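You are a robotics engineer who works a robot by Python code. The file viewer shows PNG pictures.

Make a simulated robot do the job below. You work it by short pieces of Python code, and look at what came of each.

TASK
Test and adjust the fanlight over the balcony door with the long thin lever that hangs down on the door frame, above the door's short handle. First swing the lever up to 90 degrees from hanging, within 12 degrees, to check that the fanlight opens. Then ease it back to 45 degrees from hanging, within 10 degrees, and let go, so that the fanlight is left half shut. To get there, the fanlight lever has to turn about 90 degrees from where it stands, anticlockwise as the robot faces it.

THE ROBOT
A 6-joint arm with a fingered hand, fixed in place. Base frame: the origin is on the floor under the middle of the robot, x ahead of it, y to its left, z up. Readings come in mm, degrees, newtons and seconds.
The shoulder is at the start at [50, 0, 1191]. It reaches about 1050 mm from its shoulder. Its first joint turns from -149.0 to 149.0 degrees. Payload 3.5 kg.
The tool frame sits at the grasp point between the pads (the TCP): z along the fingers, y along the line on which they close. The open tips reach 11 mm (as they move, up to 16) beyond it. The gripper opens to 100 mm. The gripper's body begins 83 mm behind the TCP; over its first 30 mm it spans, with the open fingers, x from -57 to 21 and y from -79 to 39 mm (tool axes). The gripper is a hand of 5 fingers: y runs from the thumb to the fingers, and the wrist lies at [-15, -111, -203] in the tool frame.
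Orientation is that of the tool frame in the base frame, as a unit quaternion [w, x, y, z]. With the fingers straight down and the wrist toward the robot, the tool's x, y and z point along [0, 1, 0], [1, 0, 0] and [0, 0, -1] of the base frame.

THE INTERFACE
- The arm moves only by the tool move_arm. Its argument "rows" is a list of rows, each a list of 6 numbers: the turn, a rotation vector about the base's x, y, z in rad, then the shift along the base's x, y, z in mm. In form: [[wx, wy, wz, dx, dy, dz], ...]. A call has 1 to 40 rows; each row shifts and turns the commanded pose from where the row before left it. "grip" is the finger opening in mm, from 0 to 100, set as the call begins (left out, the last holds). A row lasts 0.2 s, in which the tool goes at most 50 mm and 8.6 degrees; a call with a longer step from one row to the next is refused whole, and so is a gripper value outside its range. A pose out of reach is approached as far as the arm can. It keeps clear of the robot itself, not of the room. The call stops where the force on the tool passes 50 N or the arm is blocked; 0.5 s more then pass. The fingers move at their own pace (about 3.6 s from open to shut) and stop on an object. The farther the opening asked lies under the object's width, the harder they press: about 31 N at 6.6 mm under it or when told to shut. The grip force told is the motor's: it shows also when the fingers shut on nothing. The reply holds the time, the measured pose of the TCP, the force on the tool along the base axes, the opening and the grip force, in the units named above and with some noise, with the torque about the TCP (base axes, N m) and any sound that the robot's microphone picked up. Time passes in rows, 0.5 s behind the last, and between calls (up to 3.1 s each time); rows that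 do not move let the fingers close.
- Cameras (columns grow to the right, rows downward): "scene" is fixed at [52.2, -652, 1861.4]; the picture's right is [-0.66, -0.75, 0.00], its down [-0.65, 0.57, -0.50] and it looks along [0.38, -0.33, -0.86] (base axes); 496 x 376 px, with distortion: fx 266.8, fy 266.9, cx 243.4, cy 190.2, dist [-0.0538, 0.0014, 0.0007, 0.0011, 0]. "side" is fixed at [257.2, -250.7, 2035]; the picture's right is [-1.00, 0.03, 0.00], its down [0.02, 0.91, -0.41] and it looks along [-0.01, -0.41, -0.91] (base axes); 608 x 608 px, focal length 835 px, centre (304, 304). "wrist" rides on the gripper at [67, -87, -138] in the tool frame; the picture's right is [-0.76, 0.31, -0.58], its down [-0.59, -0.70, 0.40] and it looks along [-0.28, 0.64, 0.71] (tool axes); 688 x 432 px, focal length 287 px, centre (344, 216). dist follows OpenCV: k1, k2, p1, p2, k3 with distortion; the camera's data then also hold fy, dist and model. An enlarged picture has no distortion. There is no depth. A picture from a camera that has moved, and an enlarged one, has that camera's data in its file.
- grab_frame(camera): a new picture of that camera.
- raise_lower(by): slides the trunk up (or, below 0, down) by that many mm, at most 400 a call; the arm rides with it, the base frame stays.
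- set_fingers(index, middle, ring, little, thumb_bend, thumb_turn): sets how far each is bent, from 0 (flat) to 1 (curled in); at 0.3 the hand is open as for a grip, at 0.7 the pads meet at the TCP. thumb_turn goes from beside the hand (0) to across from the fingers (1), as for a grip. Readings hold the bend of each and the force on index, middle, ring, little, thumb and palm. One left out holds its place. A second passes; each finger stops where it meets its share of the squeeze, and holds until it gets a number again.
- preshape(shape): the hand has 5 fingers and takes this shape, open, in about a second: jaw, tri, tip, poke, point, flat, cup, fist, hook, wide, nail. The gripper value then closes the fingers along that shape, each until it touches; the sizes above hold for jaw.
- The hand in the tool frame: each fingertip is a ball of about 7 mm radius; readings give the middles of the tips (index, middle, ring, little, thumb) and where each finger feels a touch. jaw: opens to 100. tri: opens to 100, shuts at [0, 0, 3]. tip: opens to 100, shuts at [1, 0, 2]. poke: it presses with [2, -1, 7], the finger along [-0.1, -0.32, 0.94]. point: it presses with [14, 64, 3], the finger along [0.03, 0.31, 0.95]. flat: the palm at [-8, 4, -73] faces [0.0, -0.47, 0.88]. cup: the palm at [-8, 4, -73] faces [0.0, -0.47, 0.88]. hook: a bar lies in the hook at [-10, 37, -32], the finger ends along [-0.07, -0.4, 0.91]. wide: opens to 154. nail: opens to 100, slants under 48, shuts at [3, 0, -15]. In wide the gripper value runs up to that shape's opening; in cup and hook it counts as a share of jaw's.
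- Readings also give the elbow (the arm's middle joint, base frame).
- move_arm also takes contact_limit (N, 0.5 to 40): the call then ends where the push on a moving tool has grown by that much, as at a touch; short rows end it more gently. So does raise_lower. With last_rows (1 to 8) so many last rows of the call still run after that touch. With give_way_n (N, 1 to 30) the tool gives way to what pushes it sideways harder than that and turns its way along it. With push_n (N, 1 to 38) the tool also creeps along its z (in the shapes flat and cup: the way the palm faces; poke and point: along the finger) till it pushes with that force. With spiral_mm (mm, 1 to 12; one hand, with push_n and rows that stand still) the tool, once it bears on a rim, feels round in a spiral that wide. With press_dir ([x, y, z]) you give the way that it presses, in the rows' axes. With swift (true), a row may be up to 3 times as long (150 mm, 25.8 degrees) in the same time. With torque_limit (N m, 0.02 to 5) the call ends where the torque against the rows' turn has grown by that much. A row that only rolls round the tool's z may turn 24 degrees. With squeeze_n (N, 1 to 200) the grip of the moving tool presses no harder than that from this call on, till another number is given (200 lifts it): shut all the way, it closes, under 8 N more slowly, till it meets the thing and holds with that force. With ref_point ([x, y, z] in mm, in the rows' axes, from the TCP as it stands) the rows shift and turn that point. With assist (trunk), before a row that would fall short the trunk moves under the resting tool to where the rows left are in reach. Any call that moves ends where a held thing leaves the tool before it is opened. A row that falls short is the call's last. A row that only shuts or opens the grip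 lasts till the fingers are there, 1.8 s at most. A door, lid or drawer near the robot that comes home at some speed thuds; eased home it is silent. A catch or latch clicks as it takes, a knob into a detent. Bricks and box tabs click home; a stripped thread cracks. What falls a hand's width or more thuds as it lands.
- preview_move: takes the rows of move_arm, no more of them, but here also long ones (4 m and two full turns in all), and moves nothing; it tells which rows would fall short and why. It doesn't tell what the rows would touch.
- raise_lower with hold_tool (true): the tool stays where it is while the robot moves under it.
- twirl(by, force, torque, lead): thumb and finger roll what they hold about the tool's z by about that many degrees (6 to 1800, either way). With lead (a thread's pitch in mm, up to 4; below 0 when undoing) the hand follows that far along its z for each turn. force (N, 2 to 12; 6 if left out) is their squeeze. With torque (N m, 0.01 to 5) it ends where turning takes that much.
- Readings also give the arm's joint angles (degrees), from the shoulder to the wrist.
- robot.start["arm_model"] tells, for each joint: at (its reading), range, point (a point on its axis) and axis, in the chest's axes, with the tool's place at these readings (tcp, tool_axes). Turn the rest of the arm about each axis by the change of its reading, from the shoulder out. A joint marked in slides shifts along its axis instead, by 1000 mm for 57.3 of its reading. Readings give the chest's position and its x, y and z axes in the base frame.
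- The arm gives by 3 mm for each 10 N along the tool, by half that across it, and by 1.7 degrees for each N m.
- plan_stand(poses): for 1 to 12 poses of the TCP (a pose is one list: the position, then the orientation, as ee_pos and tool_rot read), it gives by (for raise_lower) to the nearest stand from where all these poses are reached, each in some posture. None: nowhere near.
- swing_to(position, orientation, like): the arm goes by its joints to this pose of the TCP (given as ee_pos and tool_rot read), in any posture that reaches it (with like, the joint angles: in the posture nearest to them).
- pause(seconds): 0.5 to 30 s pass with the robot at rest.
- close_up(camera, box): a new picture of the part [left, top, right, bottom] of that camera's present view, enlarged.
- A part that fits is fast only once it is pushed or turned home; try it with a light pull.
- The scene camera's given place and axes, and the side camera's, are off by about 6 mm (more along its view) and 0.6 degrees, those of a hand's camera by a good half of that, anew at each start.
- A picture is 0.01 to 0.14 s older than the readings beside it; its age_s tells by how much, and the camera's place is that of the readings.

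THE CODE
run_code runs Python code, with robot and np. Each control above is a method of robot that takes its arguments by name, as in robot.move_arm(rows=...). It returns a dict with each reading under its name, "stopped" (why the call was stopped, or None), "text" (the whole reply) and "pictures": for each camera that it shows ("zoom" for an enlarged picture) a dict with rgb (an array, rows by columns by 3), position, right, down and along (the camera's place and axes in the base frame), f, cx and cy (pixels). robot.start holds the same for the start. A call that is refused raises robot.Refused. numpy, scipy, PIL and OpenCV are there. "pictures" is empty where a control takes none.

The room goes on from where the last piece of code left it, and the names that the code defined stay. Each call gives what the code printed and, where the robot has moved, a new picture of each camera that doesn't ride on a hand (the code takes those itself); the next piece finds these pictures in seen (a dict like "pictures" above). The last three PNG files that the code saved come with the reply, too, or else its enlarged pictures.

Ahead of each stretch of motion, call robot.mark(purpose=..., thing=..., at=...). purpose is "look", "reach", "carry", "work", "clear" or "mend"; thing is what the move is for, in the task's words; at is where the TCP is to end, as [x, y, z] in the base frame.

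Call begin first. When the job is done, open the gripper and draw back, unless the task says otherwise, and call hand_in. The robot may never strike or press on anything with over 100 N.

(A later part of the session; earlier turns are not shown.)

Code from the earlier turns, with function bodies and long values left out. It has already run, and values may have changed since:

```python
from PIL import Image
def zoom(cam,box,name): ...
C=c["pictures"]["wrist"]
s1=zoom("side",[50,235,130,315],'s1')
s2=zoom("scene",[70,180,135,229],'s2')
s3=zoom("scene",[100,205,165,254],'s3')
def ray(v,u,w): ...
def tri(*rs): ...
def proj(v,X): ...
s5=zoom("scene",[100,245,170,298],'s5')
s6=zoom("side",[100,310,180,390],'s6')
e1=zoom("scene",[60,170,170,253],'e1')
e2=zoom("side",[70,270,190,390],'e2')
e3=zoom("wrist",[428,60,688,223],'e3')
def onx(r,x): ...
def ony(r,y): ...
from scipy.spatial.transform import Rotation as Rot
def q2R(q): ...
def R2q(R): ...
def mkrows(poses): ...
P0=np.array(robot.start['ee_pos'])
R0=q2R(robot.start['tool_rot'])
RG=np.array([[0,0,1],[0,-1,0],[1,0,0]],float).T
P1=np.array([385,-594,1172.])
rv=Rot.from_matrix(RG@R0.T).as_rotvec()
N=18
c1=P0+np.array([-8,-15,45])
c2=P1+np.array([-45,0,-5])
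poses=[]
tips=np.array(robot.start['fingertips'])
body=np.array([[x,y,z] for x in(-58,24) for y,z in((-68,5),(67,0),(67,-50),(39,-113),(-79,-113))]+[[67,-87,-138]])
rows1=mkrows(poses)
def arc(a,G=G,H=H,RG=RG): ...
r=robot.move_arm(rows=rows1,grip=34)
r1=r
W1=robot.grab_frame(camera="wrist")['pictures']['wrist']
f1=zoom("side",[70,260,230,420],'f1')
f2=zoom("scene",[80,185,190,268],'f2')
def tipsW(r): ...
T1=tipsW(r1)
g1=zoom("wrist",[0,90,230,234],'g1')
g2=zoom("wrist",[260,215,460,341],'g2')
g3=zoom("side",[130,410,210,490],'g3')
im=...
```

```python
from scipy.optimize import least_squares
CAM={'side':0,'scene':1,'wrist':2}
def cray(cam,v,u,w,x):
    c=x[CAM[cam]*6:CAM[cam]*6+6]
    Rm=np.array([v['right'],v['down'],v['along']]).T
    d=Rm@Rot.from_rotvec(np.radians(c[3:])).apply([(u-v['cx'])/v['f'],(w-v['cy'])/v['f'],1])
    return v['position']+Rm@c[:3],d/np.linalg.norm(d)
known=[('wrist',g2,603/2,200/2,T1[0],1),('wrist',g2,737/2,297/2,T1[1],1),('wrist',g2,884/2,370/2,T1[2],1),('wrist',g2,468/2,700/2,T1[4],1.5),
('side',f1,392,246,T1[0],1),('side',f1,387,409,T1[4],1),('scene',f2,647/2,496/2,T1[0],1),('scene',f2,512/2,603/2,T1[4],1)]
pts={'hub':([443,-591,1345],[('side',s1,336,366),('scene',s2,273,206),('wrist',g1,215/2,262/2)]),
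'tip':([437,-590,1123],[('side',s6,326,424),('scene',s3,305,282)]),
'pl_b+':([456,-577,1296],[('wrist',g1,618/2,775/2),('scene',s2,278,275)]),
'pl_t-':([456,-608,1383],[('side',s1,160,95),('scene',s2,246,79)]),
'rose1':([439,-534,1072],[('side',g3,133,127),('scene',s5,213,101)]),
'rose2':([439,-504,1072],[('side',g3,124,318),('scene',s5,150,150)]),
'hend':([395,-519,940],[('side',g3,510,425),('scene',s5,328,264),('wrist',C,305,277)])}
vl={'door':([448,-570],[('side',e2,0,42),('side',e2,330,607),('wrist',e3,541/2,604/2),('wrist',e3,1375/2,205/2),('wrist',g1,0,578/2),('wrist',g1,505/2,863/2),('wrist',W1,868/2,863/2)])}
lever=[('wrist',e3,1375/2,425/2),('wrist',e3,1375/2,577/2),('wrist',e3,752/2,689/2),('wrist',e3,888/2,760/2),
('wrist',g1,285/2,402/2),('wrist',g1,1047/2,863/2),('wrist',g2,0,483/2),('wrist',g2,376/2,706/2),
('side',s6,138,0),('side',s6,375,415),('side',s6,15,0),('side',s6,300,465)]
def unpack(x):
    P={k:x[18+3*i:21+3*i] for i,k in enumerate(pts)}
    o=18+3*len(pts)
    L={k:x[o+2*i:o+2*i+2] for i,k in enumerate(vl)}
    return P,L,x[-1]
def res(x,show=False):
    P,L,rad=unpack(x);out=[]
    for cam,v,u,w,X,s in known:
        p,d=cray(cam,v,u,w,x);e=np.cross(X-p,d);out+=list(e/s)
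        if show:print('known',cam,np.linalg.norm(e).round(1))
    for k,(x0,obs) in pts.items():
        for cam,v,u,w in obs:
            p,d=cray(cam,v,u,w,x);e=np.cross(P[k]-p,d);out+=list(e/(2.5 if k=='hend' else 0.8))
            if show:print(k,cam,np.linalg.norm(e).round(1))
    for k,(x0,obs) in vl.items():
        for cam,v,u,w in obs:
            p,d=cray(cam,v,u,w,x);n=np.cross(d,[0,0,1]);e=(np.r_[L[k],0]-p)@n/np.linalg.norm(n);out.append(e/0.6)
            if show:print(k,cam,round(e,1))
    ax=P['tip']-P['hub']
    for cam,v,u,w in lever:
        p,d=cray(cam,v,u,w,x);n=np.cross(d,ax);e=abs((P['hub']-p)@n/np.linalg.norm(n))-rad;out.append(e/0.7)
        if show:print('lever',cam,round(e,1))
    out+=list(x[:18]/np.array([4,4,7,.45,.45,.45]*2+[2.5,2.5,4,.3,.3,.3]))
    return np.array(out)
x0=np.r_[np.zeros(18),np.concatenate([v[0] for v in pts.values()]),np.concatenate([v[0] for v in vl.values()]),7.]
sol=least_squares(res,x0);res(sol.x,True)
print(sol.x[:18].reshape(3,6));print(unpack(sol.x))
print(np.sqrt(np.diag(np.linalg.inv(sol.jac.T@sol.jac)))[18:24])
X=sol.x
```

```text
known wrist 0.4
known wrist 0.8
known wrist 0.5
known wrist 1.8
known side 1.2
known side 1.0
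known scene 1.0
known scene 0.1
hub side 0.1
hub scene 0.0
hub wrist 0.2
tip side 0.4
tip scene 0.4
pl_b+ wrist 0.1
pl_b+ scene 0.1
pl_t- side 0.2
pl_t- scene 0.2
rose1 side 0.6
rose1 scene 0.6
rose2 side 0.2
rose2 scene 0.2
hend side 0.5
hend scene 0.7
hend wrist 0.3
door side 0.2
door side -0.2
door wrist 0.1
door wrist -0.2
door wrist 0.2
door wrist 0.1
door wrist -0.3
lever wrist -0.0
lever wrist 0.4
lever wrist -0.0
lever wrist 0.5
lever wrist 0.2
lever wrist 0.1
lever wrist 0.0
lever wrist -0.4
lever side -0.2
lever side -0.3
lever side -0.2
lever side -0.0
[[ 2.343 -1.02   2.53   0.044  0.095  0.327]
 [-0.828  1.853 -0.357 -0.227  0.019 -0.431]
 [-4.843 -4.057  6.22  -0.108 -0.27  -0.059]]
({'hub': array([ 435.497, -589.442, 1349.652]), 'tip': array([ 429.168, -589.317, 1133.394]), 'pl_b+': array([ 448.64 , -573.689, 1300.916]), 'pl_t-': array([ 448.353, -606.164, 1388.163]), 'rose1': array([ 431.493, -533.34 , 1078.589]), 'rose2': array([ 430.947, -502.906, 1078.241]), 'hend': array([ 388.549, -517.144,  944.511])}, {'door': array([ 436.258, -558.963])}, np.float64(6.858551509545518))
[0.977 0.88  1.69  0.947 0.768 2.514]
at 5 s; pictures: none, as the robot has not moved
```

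```python
ksave=known
for sc in (3,100):
    known=[k[:5]+(k[5]*sc,) for k in ksave]
    s_=least_squares(res,x0);P_,L_,rad=unpack(s_.x);print(sc,P_['hub'],P_['tip'],L_,s_.x[12:18],np.sqrt(np.diag(np.linalg.inv(s_.jac.T@s_.jac)))[18:24])
known=ksave
for x in (436,442,448,455,461):
    print('x',x)
    print(' scene win edge',onx(cray('scene',e1,315/2,0,X),x),onx(cray('scene',e1,955/2,749/2,X),x),' inner',onx(cray('scene',e1,290/2,0,X),x))
    print(' scene door edge',onx(cray('scene',e1,0,70/2,X),x),onx(cray('scene',e1,755/2,749/2,X),x))
    print(' wrist line right of lever',onx(cray('wrist',g1,425/2,247/2,X),x),onx(cray('wrist',g1,1347/2,863/2,X),x),onx(cray('wrist',g2,0,275/2,X),x))
    print(' side 2nd edge',onx(cray('side',e2,118,185,X),x),onx(cray('side',e2,355,607,X),x))
    print(' plate back',onx(cray('wrist',g1,622/2,827/2,X),x),onx(cray('scene',s2,228,54,X),x))
```

```text
3 [ 435.005 -590.012 1350.317] [ 428.55  -589.68  1134.409] {'door': array([ 435.538, -559.149])} [-3.95  -4.309  4.743 -0.021 -0.18   0.025] [1.506 1.285 2.324 1.689 1.351 3.703]
100 [ 436.104 -592.741 1350.313] [ 429.738 -592.493 1135.006] {'door': array([ 436.198, -561.203])} [-0.555 -4.818  3.585  0.023 -0.012  0.016] [2.882 2.528 2.71  3.334 2.858 4.426]
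x 436
 scene win edge [ 436.    -621.475 1464.318] [ 436.    -619.665  921.647]  inner [ 436.    -617.796 1467.779]
 scene door edge [ 436.    -570.181 1488.935] [ 436.    -568.313 1036.985]
 wrist line right of lever [ 436.    -601.46  1342.643] [ 436.    -600.476 1243.621] [ 436.    -601.428 1217.392]
 side 2nd edge [ 436.    -568.446 1344.794] [ 436.    -568.436 1109.313]
 plate back [ 436.    -566.005 1293.826] [ 436.    -608.638 1415.505]
x 442
 scene win edge [ 442.    -621.027 1458.133] [ 442.    -619.188  906.996]  inner [ 442.    -617.29  1461.648]
 scene door edge [ 442.    -568.932 1483.134] [ 442.    -567.036 1024.133]
 wrist line right of lever [ 442.    -604.374 1345.884] [ 442.    -603.358 1243.609] [ 442.    -604.341 1216.517]
 side 2nd edge [ 442.    -578.904 1322.001] [ 442.    -578.894 1078.722]
 plate back [ 442.    -567.754 1295.463] [ 442.    -607.989 1408.558]
x 448
 scene win edge [ 448.    -620.578 1451.948] [ 448.    -618.712  892.345]  inner [ 448.    -616.784 1455.517]
 scene door edge [ 448.    -567.684 1477.333] [ 448.    -565.758 1011.282]
 wrist line right of lever [ 448.    -607.288 1349.125] [ 448.    -606.24  1243.596] [ 448.    -607.254 1215.643]
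 side 2nd edge [ 448.    -589.363 1299.207] [ 448.    -589.352 1048.131]
 plate back [ 448.    -569.503 1297.1  ] [ 448.    -607.341 1401.612]
x 455
 scene win edge [ 455.    -620.056 1444.732] [ 455.    -618.156  875.252]  inner [ 455.    -616.195 1448.364]
 scene door edge [ 455.    -566.227 1470.566] [ 455.    -564.268  996.288]
 wrist line right of lever [ 455.    -610.687 1352.906] [ 455.    -609.602 1243.581] [ 455.    -610.653 1214.623]
 side 2nd edge [ 455.    -601.564 1272.616] [ 455.    -601.553 1012.442]
 plate back [ 455.    -571.544 1299.009] [ 455.    -606.584 1393.508]
x 461
 scene win edge [ 461.    -619.607 1438.547] [ 461.    -617.68   860.601]  inner [ 461.    -615.689 1442.233]
 scene door edge [ 461.    -564.979 1464.765] [ 461.    -562.99   983.436]
 wrist line right of lever [ 461.    -613.601 1356.147] [ 461.    -612.483 1243.568] [ 461.    -613.566 1213.748]
 side 2nd edge [ 461.    -612.023 1249.822] [ 461.    -612.011  981.851]
 plate back [ 461.    -573.293 1300.646] [ 461.    -605.936 1386.561]
at 5 s; pictures: none, as the robot has not moved
```

```python
H=np.array([435.4,-589.8,1350.])
RG2=Rot.from_rotvec([0,np.radians(1.7),0]).as_matrix()@RG
G=np.array([429.,-589.8,1174.])
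p=np.array(r1['ee_pos']);R=q2R(r1['tool_rot'])
rv=Rot.from_matrix(RG2@R.T).as_rotvec()
ps=[]
for i in range(10):
    s=i/9;l=min(1,s*2)
    ps.append((p+(G-p)*np.array([s,l,l]),Rot.from_rotvec(rv*l).as_matrix()@R))
robot.mark(purpose="reach",thing="fanlight lever",at=G.tolist())
r2=robot.move_arm(rows=mkrows(ps),grip=25,contact_limit=4)
print(r2['text'])
h1=zoom("side",[100,310,200,410],'h1')
h2=zoom("scene",[105,210,175,263],'h2')
h3=zoom("wrist",[250,205,450,331],'h3')
```

```text
time: 7.0
ee_pos: [429.9, -589.6, 1173.8]
tool_rot: [-0.001, 0.718, -0.003, 0.696]
force: [0.0, 1.0, 0.4]
moment: [0.02, 0.0, -0.01]
gripper_width: 25.2
finger_force: 0.0
shape: jaw
bend: [0.61, 0.6, 0.6, 0.6, 0.6, 1.0]
finger forces: [0.0, 0.0, 0.0, 0.0, 0.0, 0.0]
fingertips: [[6.2, 19.0, 4.0], [-10.9, 19.7, 3.2], [-27.6, 20.4, 1.4], [-41.6, 21.5, -10.7], [0.3, -20.3, 3.8]]
joint angles: [69.6, 87.2, 0.0, 1.7, 91.4, -32.4, -3.6]
elbow: [192.6, -383.6, 1173.3]
joints allow a turn about the tool's z of: [170.0, -170.0]
trunk travel left (down, up): [-686.0, 24.0]
chest position: [0.2, -1.7, 1190.7]
chest axes: [[1.0, 0.0, 0.0001], [0.0, 1.0, 0.0006], [-0.0001, -0.0006, 1.0]]
h1 (608, 608, 3) 5078.2 1240.3 -36.5
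h2 (375, 496, 3) 1823.9 965.8 -134.0
h3 (432, 688, 3) 982.9 323.4 37.7
at 7 s; pictures: scene, side, h1.png, h2.png, h3.png
```

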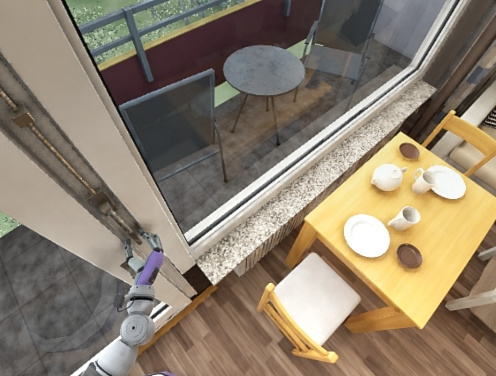

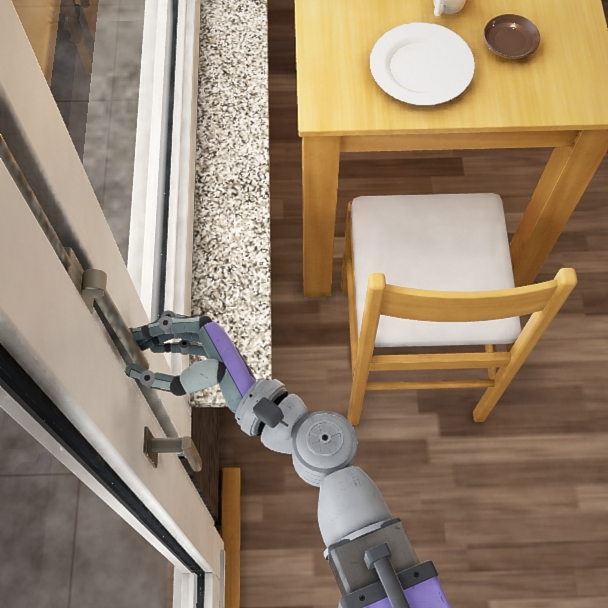

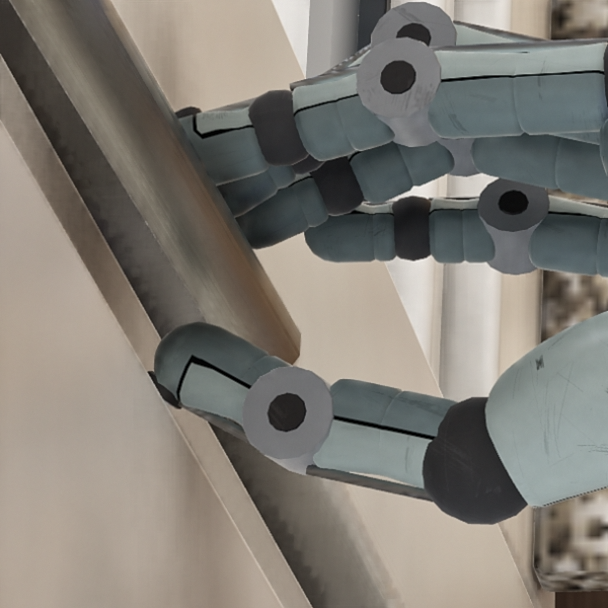

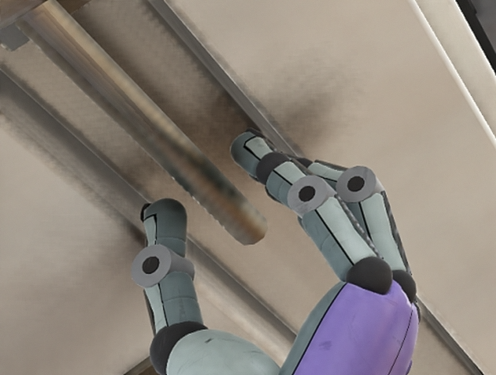

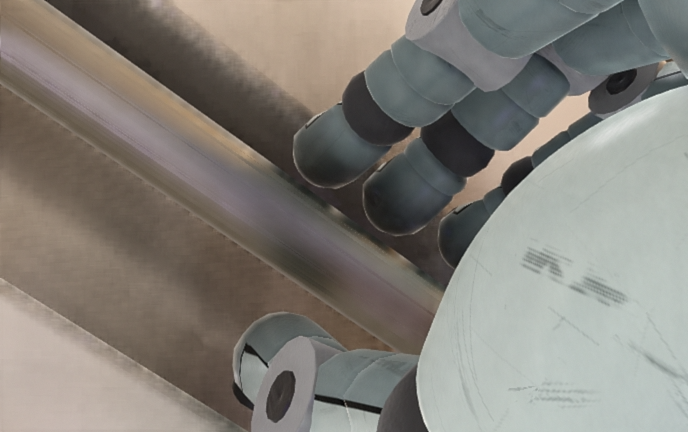

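```python
r3=robot.move_arm(rows=[[0]*6],grip=0)
print(r3['text'])
h1=zoom("side",[100,310,200,410],'h1')
h2=zoom("scene",[105,210,175,263],'h2')
h3=zoom("wrist",[250,205,450,331],'h3')
```

```text
time: 8.5
ee_pos: [431.1, -588.2, 1174.7]
tool_rot: [0.002, 0.719, -0.001, 0.695]
force: [2.5, 1.2, 3.4]
mean force: [0.53, 0.01, 0.39]
moment: [-0.29, 0.04, 0.01]
gripper_width: 9.0
finger_force: 30.8
shape: jaw
bend: [0.68, 0.67, 0.66, 0.69, 0.66, 1.0]
finger forces: [13.9, 9.0, 6.1, 0.0, 28.7, 0.0]
fingertips: [[2.2, 11.2, 1.9], [-10.6, 10.8, 4.2], [-28.1, 12.3, 1.0], [-42.8, 9.7, -11.2], [-0.2, -10.9, 2.3]]
touch: [[1.4, 6.5, 1.7], [-10.8, 7.4, 2.4], [-27.6, 6.3, 0.3], -, [0.5, -6.7, 1.4]]
joint angles: [69.5, 87.2, 0.0, 1.7, 91.7, -32.3, -4.2]
elbow: [190.5, -382.5, 1170.6]
joints allow a turn about the tool's z of: [170.0, -170.0]
trunk travel left (down, up): [-686.0, 24.0]
chest position: [0.4, -1.3, 1190.8]
chest axes: [[1.0, 0.0002, -0.0001], [-0.0002, 1.0, 0.0003], [0.0001, -0.0003, 1.0]]
h1 (608, 608, 3) 5078.2 1240.3 -36.5
h2 (375, 496, 3) 1823.9 965.8 -134.0
h3 (432, 688, 3) 982.9 323.4 37.7
at 8 s; pictures: scene, side, h1.png, h2.png, h3.png
```

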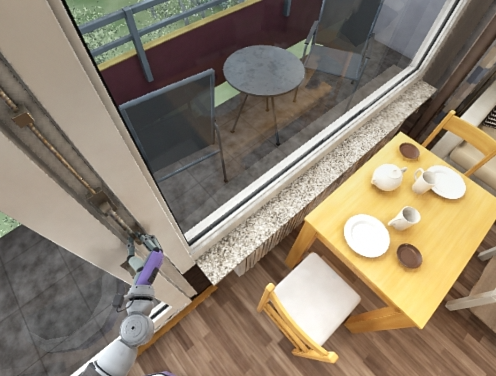

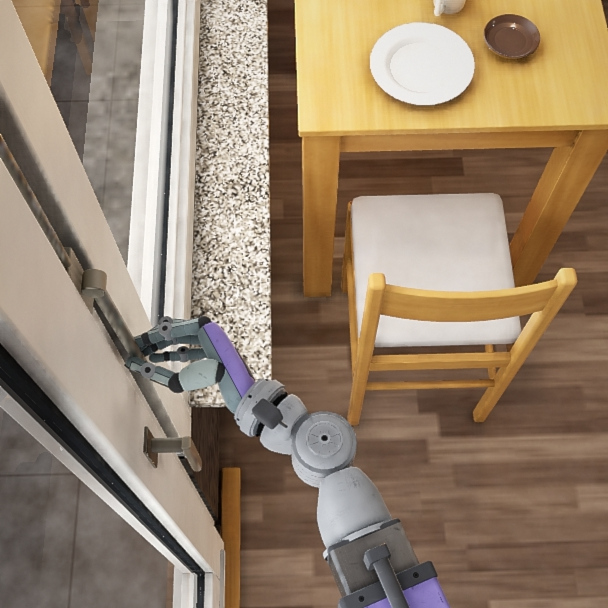

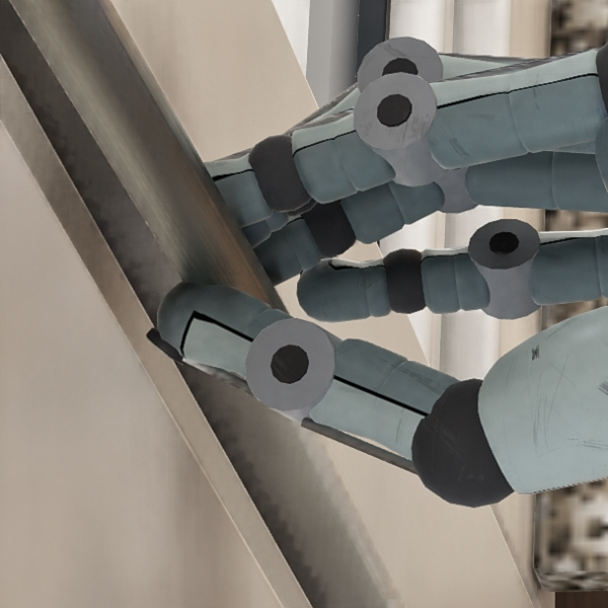

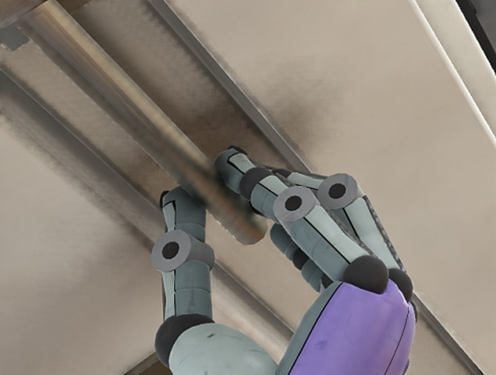

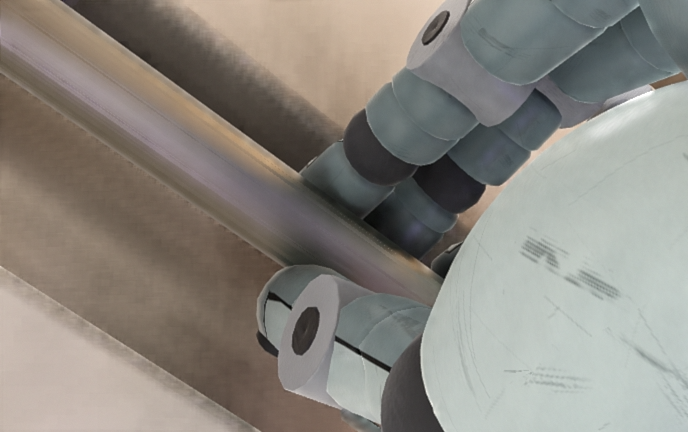

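```python
Gc=np.array([430.,-589.6,1174.])
def arc2(a): return arc(a-1.7,Gc,H,RG2)
def report(r):
    p=np.array(r['ee_pos']);d=p-H;a=np.degrees(np.arctan2(-d[0],-d[2]))
    Ft=q2R(r['tool_rot']).T@np.array(r['force'])
    print('>> angle',round(a,1),'radius',round(np.hypot(d[0],d[2]),1),'F tool',Ft,'stopped',r['stopped'])
    return a,Ft
robot.mark(purpose="work",thing="fanlight lever",at=arc2(90)[0].tolist())
angs=[1.7,2.7,4.5,7,10,13,16,19,22]
r4=robot.move_arm(rows=mkrows([arc2(a) for a in angs]))
print(r4['text']);a,Ft=report(r4)
h3=zoom("wrist",[250,205,450,331],'h3')
tz=[t[2] for t in r4.get('touch',[]) if isinstance(t,(list,tuple,np.ndarray)) and len(t)==3]
ok=r4['stopped'] is None and np.linalg.norm(Ft)<18 and 7<r4['gripper_width']<12 and r4['finger forces'][4]>20 and max(tz)<5.5
print('ok',ok,tz)
if ok:
    angs=[22,24]+list(np.linspace(27,84,17))+[87,89,90]
    r5=robot.move_arm(rows=mkrows([arc2(a) for a in angs]))
    print(r5['text']);report(r5)
    h4=zoom("wrist",[250,205,450,331],'h4')
    W2=robot.grab_frame(camera="wrist")['pictures']['wrist']
    Image.fromarray(W2['rgb']).resize((1376,864),Image.LANCZOS).save('w2.png')
```

```text
time: 10.7
ee_pos: [371.1, -588.5, 1187.0]
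tool_rot: [0.001, 0.83, -0.001, 0.558]
force: [3.9, 2.3, -2.9]
moment: [-0.18, 0.01, 0.06]
gripper_width: 8.5
finger_force: 31.1
shape: jaw
bend: [0.68, 0.67, 0.66, 0.69, 0.66, 1.0]
finger forces: [10.8, 9.5, 6.7, 0.0, 27.9, 0.0]
fingertips: [[8.0, 11.0, 2.5], [-12.6, 10.8, 4.1], [-28.1, 12.3, 1.0], [-42.8, 9.7, -11.2], [-0.7, -10.8, 1.5]]
touch: [[8.2, 7.1, 1.4], [-12.5, 6.8, 2.1], [-27.8, 6.8, 1.3], -, [-0.7, -6.7, 1.1]]
joint angles: [75.0, 96.8, 0.0, 1.0, 54.9, -42.9, 17.8]
elbow: [151.2, -382.5, 1239.0]
joints allow a turn about the tool's z of: [130.0, -160.0]
trunk travel left (down, up): [-686.0, 24.0]
chest position: [0.6, -1.5, 1190.7]
chest axes: [[1.0, 0.0001, -0.0003], [-0.0001, 1.0, 0.0004], [0.0003, -0.0004, 1.0]]
>> angle 21.5 radius 175.2 F tool [-1.215 -2.312  4.7  ] stopped None
h3 (432, 688, 3) 982.9 323.4 37.7
ok True [1.4, 2.1, 1.3, 1.1]
time: 15.2
ee_pos: [259.2, -588.4, 1351.2]
tool_rot: [-0.001, 1.0, 0.004, -0.002]
force: [2.4, -0.9, -3.4]
moment: [0.0, 0.01, 0.23]
gripper_width: 7.3
finger_force: 31.0
shape: jaw
bend: [0.68, 0.67, 0.67, 0.69, 0.67, 1.0]
finger forces: [13.2, 9.1, 6.0, 0.0, 26.9, 0.0]
fingertips: [[7.4, 11.0, 2.9], [-10.7, 10.6, 3.7], [-26.7, 11.1, 0.6], [-42.8, 9.7, -11.2], [1.5, -11.1, 2.2]]
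touch: [[7.2, 7.5, 1.8], [-11.2, 7.8, 3.0], [-27.5, 6.6, 0.7], -, [1.6, -7.6, 1.4]]
joint angles: [67.8, 125.2, 0.0, 8.6, -13.0, -90.2, 17.4]
elbow: [212.0, -402.2, 1494.6]
joints allow a turn about the tool's z of: [60.0, -70.0]
trunk travel left (down, up): [-686.0, 24.0]
chest position: [0.5, -2.1, 1190.7]
chest axes: [[1.0, 0.0, -0.0002], [0.0, 1.0, 0.0009], [0.0002, -0.0009, 1.0]]
>> angle 90.4 radius 176.2 F tool [2.406 0.926 3.389] stopped None
h4 (432, 688, 3) 982.9 323.4 37.7
at 15 s; pictures: scene, side, h3.png, h4.png, w2.png
```

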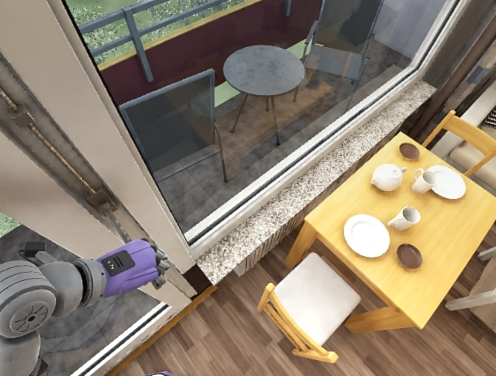

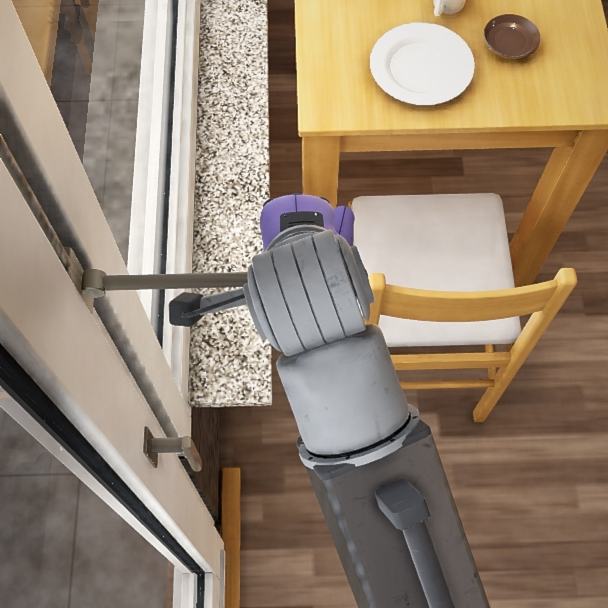

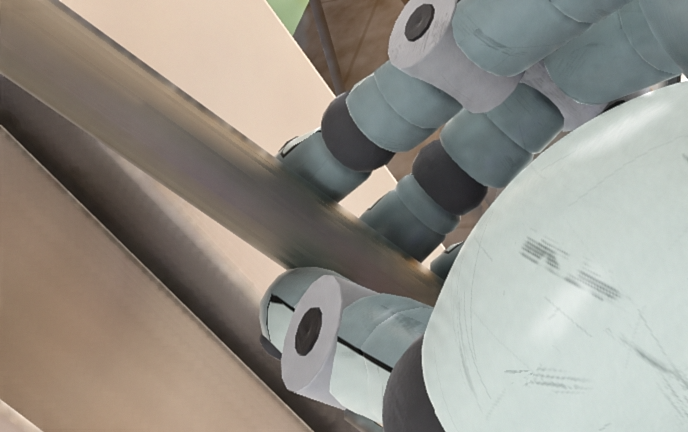

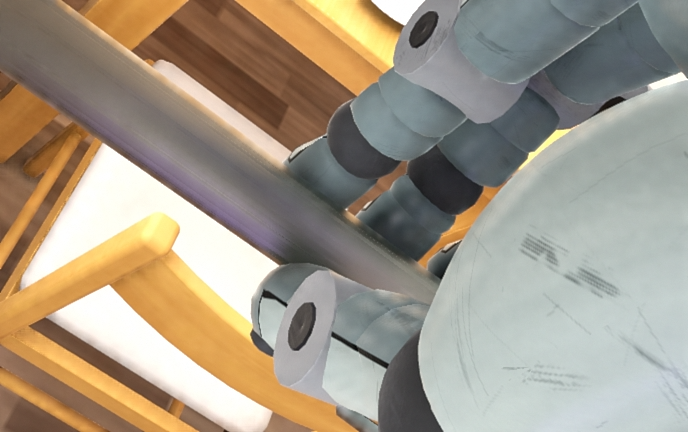

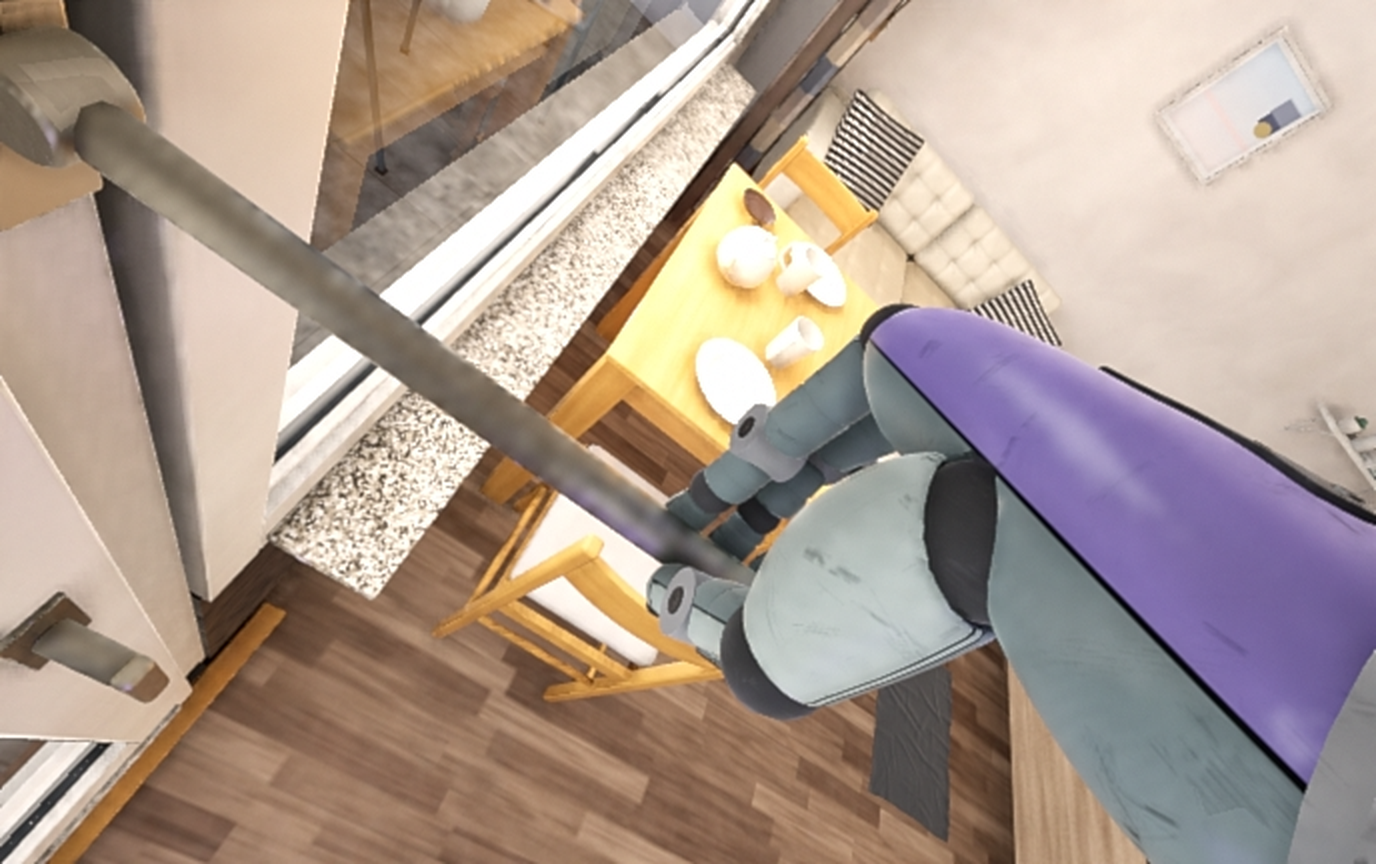

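```python
def ang(P):
    d=P-H;return round(float(np.degrees(np.arctan2(-d[0],-d[2]))),1)
a_side=ang(ony(cray('side',seen['side'],240,279.5,X),-589.4))
a_wr=ang(ony(cray('wrist',W2,620/2,503/2,X),-589.4))
print(a_side,a_wr)
assert abs(a_side-90)<6 and abs(a_wr-90)<6
robot.pause(seconds=1.0)
robot.mark(purpose="work",thing="fanlight lever",at=arc2(45)[0].tolist())
angs=[90,89,87]+list(np.linspace(84.5,49.5,14))+[47.3,45.8,45]
r6=robot.move_arm(rows=mkrows([arc2(a) for a in angs]))
print(r6['text']);report(r6)
k1=zoom("side",[70,240,250,420],'k1')
k2=zoom("scene",[80,185,200,276],'k2')
k3=zoom("wrist",[250,205,450,331],'k3')
```

```text
89.5 90.2
time: 20.5
ee_pos: [309.9, -589.3, 1227.6]
tool_rot: [-0.002, 0.925, 0.0, 0.379]
force: [-4.0, -0.7, -0.9]
moment: [-0.16, 0.03, 0.14]
gripper_width: 7.7
finger_force: 30.5
shape: jaw
bend: [0.68, 0.68, 0.67, 0.69, 0.66, 1.0]
finger forces: [13.2, 9.5, 6.5, 0.0, 27.5, 0.0]
fingertips: [[6.6, 10.2, 2.2], [-10.1, 11.2, 3.0], [-26.7, 11.1, 0.6], [-42.8, 9.7, -11.2], [0.1, -11.2, 2.2]]
touch: [[6.5, 6.8, 1.8], [-10.9, 5.9, 1.8], [-27.1, 7.3, -0.4], -, [-0.2, -7.7, 1.3]]
joint angles: [77.4, 109.2, 0.0, 2.2, 28.5, -61.1, 25.4]
elbow: [137.1, -387.0, 1330.8]
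joints allow a turn about the tool's z of: [100.0, -90.0]
trunk travel left (down, up): [-686.0, 24.0]
chest position: [-0.6, -0.0, 1190.6]
chest axes: [[1.0, 0.0, 0.0006], [0.0, 1.0, 0.0006], [-0.0006, -0.0006, 1.0]]
>> angle 45.7 radius 175.3 F tool [-3.48   0.697 -2.168] stopped None
k1 (608, 608, 3) 2821.2 790.4 216.2
k2 (375, 496, 3) 1061.4 669.0 23.0
k3 (432, 688, 3) 982.9 323.4 37.7
at 21 s; pictures: scene, side, k1.png, k2.png, k3.png
```

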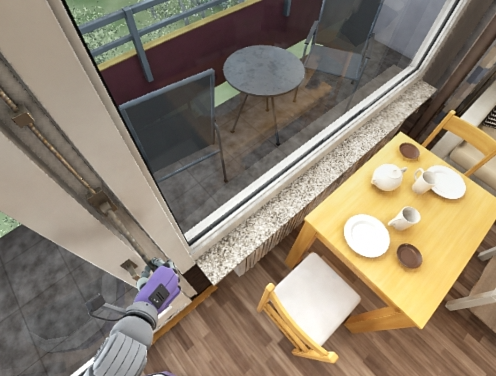

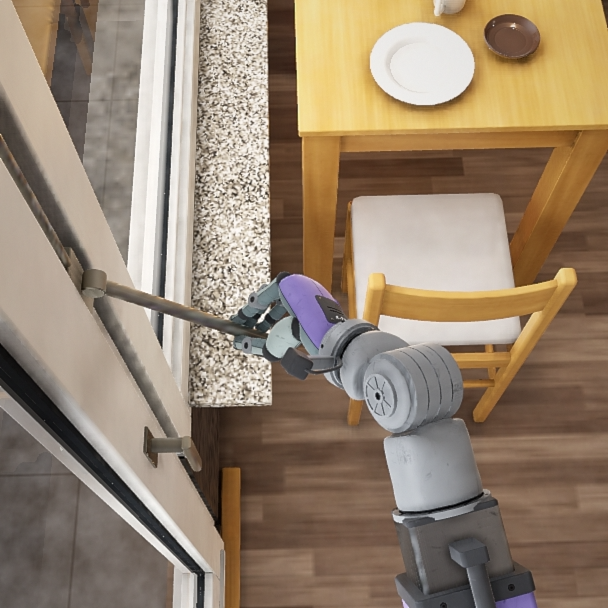

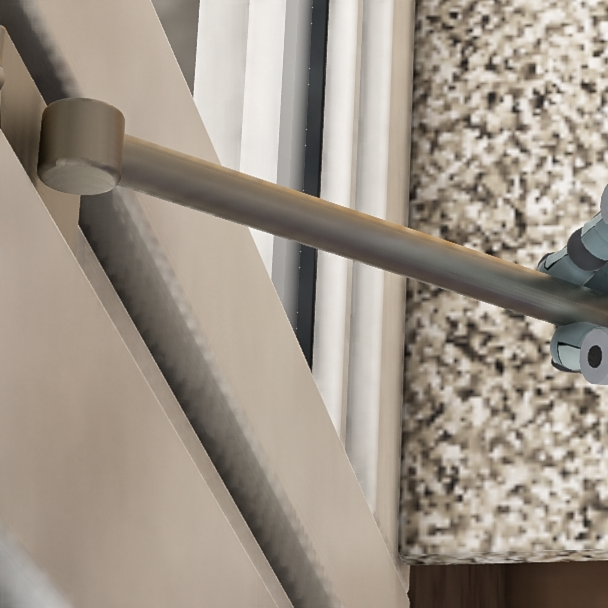

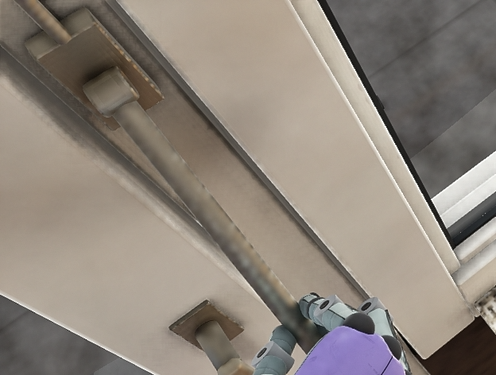

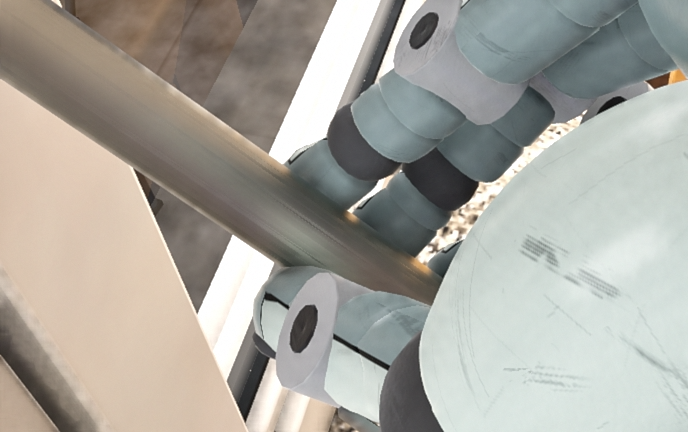

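```python
print('held',ang(ony(cray('side',k1,520,288,X),-589.4)))
p,R=arc2(45);back=-R[:,2]
steps=[5,12,20,25,25,20,10,3]
rows=[[0]*6]*4+[[0,0,0]+list(map(float,back*s)) for s in steps]
pv=robot.preview_move(rows=rows)['text'];print(pv)
assert 'every row is in reach' in pv
robot.mark(purpose="clear",thing="fanlight lever",at=(p+back*sum(steps)).tolist())
r7=robot.move_arm(rows=[[0]*6],grip=40)
print(r7['text'])
assert r7['gripper_width']>25
r8=robot.move_arm(rows=rows[4:],grip=80)
print(r8['text'])
m1=zoom("side",[70,220,290,440],'m1')
m2=zoom("scene",[70,180,230,301],'m2')
```

```text
held 45.5
every row is in reach
fingertips at the last pose, as now bent (base frame): [[233.0, -599.0, 1313.0], [221.0, -600.0, 1301.0], [207.0, -600.0, 1291.0], [187.0, -599.0, 1288.0], [227.0, -578.0, 1309.0]]
time: 23.1
ee_pos: [309.4, -589.7, 1227.8]
tool_rot: [-0.001, 0.925, 0.001, 0.38]
force: [0.4, -0.5, -0.2]
mean force: [-0.18, -0.15, -1.27]
moment: [-0.02, 0.02, 0.0]
gripper_width: 41.4
finger_force: 0.0
shape: jaw
bend: [0.53, 0.54, 0.54, 0.54, 0.53, 1.0]
finger forces: [0.0, 0.0, 0.0, 0.1, 0.1, 0.0]
fingertips: [[6.4, 28.0, 3.9], [-11.1, 26.5, 4.3], [-27.1, 26.9, 0.5], [-42.5, 29.2, -12.6], [-0.5, -27.7, 2.4]]
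joint angles: [77.5, 109.2, 0.0, 2.2, 28.7, -61.3, 25.3]
elbow: [137.1, -387.0, 1330.8]
joints allow a turn about the tool's z of: [100.0, -90.0]
trunk travel left (down, up): [-686.0, 24.0]
chest position: [-0.2, -0.0, 1190.6]
chest axes: [[1.0, 0.0, 0.0003], [0.0, 1.0, 0.0006], [-0.0003, -0.0006, 1.0]]
time: 25.1
ee_pos: [224.8, -589.0, 1311.7]
tool_rot: [0.0, 0.925, -0.001, 0.381]
force: [0.1, -0.2, 0.4]
moment: [-0.01, 0.0, 0.02]
gripper_width: 79.9
finger_force: 0.0
shape: jaw
bend: [0.38, 0.38, 0.38, 0.38, 0.38, 0.99]
finger forces: [0.0, 0.0, 0.0, 0.0, 0.0, 0.0]
fingertips: [[5.4, 47.2, 2.5], [-10.9, 47.4, 3.7], [-27.9, 47.6, 0.0], [-43.1, 47.8, -17.7], [-0.1, -48.2, 3.2]]
joint angles: [87.3, 118.1, 0.0, 3.5, 33.6, -73.3, 22.3]
elbow: [68.4, -388.7, 1400.5]
joints allow a turn about the tool's z of: [80.0, -80.0]
trunk travel left (down, up): [-686.0, 24.0]
chest position: [-0.5, -0.0, 1190.6]
chest axes: [[1.0, 0.0, 0.0005], [0.0, 1.0, 0.0005], [-0.0005, -0.0005, 1.0]]
m1 (608, 608, 3) 2308.3 646.7 232.1
m2 (375, 496, 3) 795.2 535.9 32.5
at 25 s; pictures: scene, side, m1.png, m2.png
```

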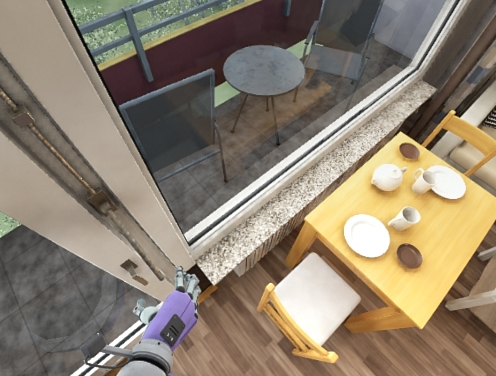

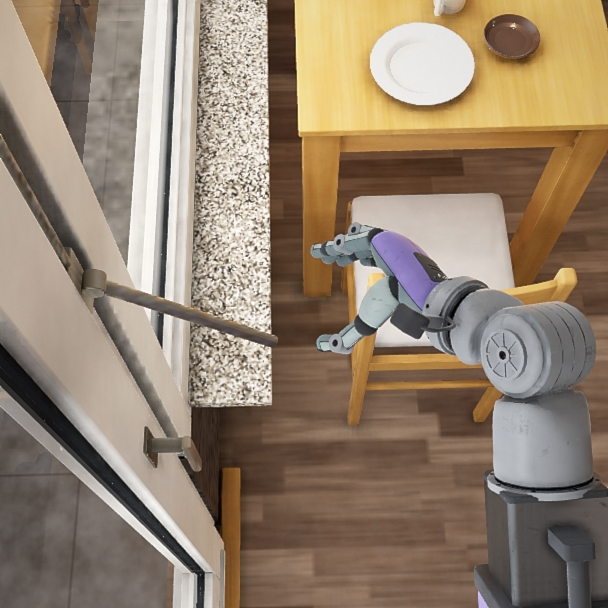

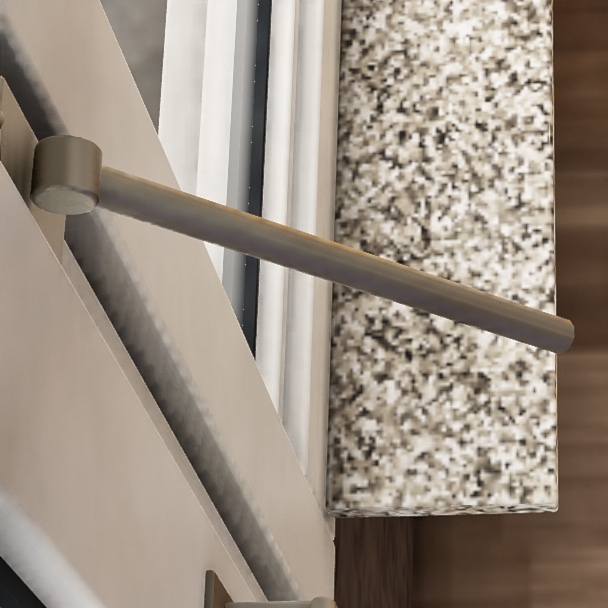

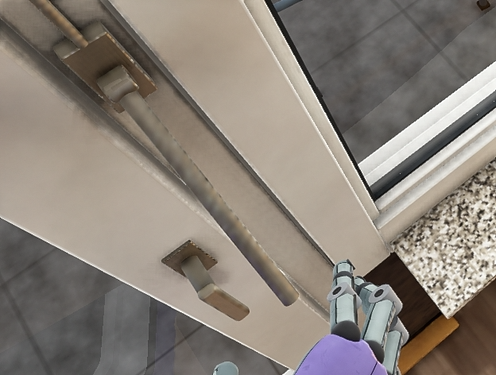

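```python
Pt,e=tri(cray('side',m1,566,336,X),cray('scene',m2,289,297,X))
print(Pt,e,ang(Pt),np.linalg.norm(Pt-H))
robot.pause(seconds=2)
m3=zoom("side",[70,220,290,440],'m3')
```

```text
[ 278.462 -588.378 1201.296] [2.7, 2.7] 46.5 216.20487067908414
m3 (608, 608, 3) 2308.3 646.7 232.1
at 27 s; pictures: scene, side, m3.png
```

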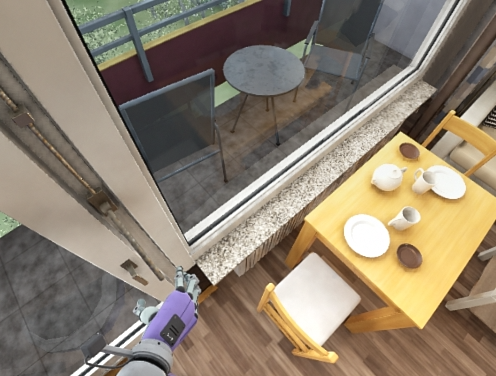

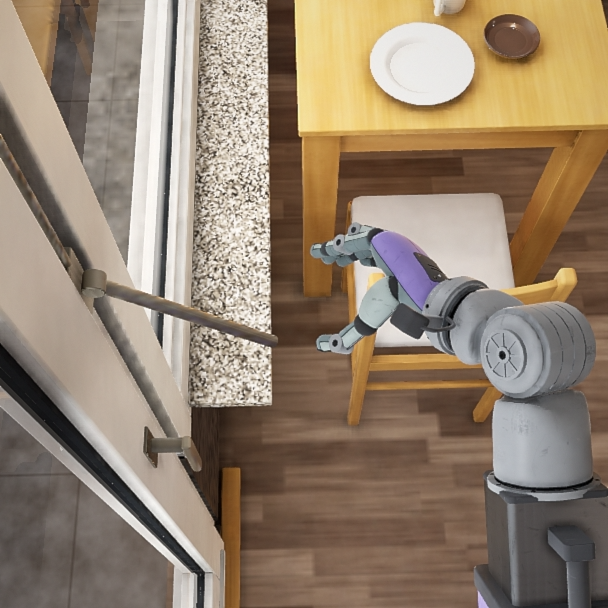

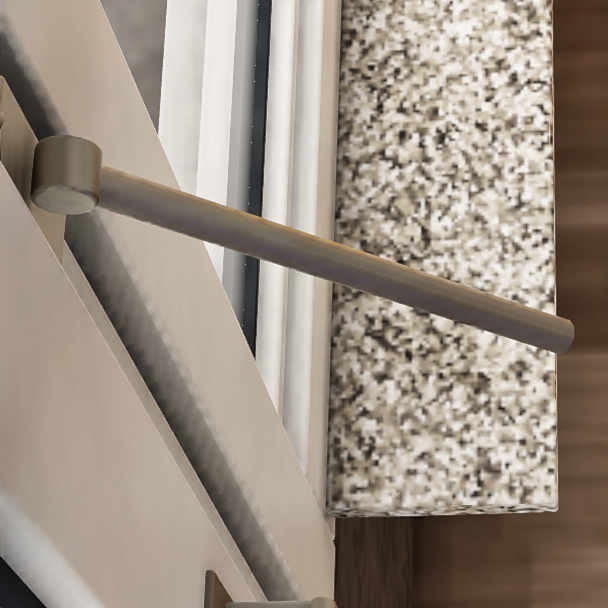

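Request:
hand_in()

```text
Handed in.
```

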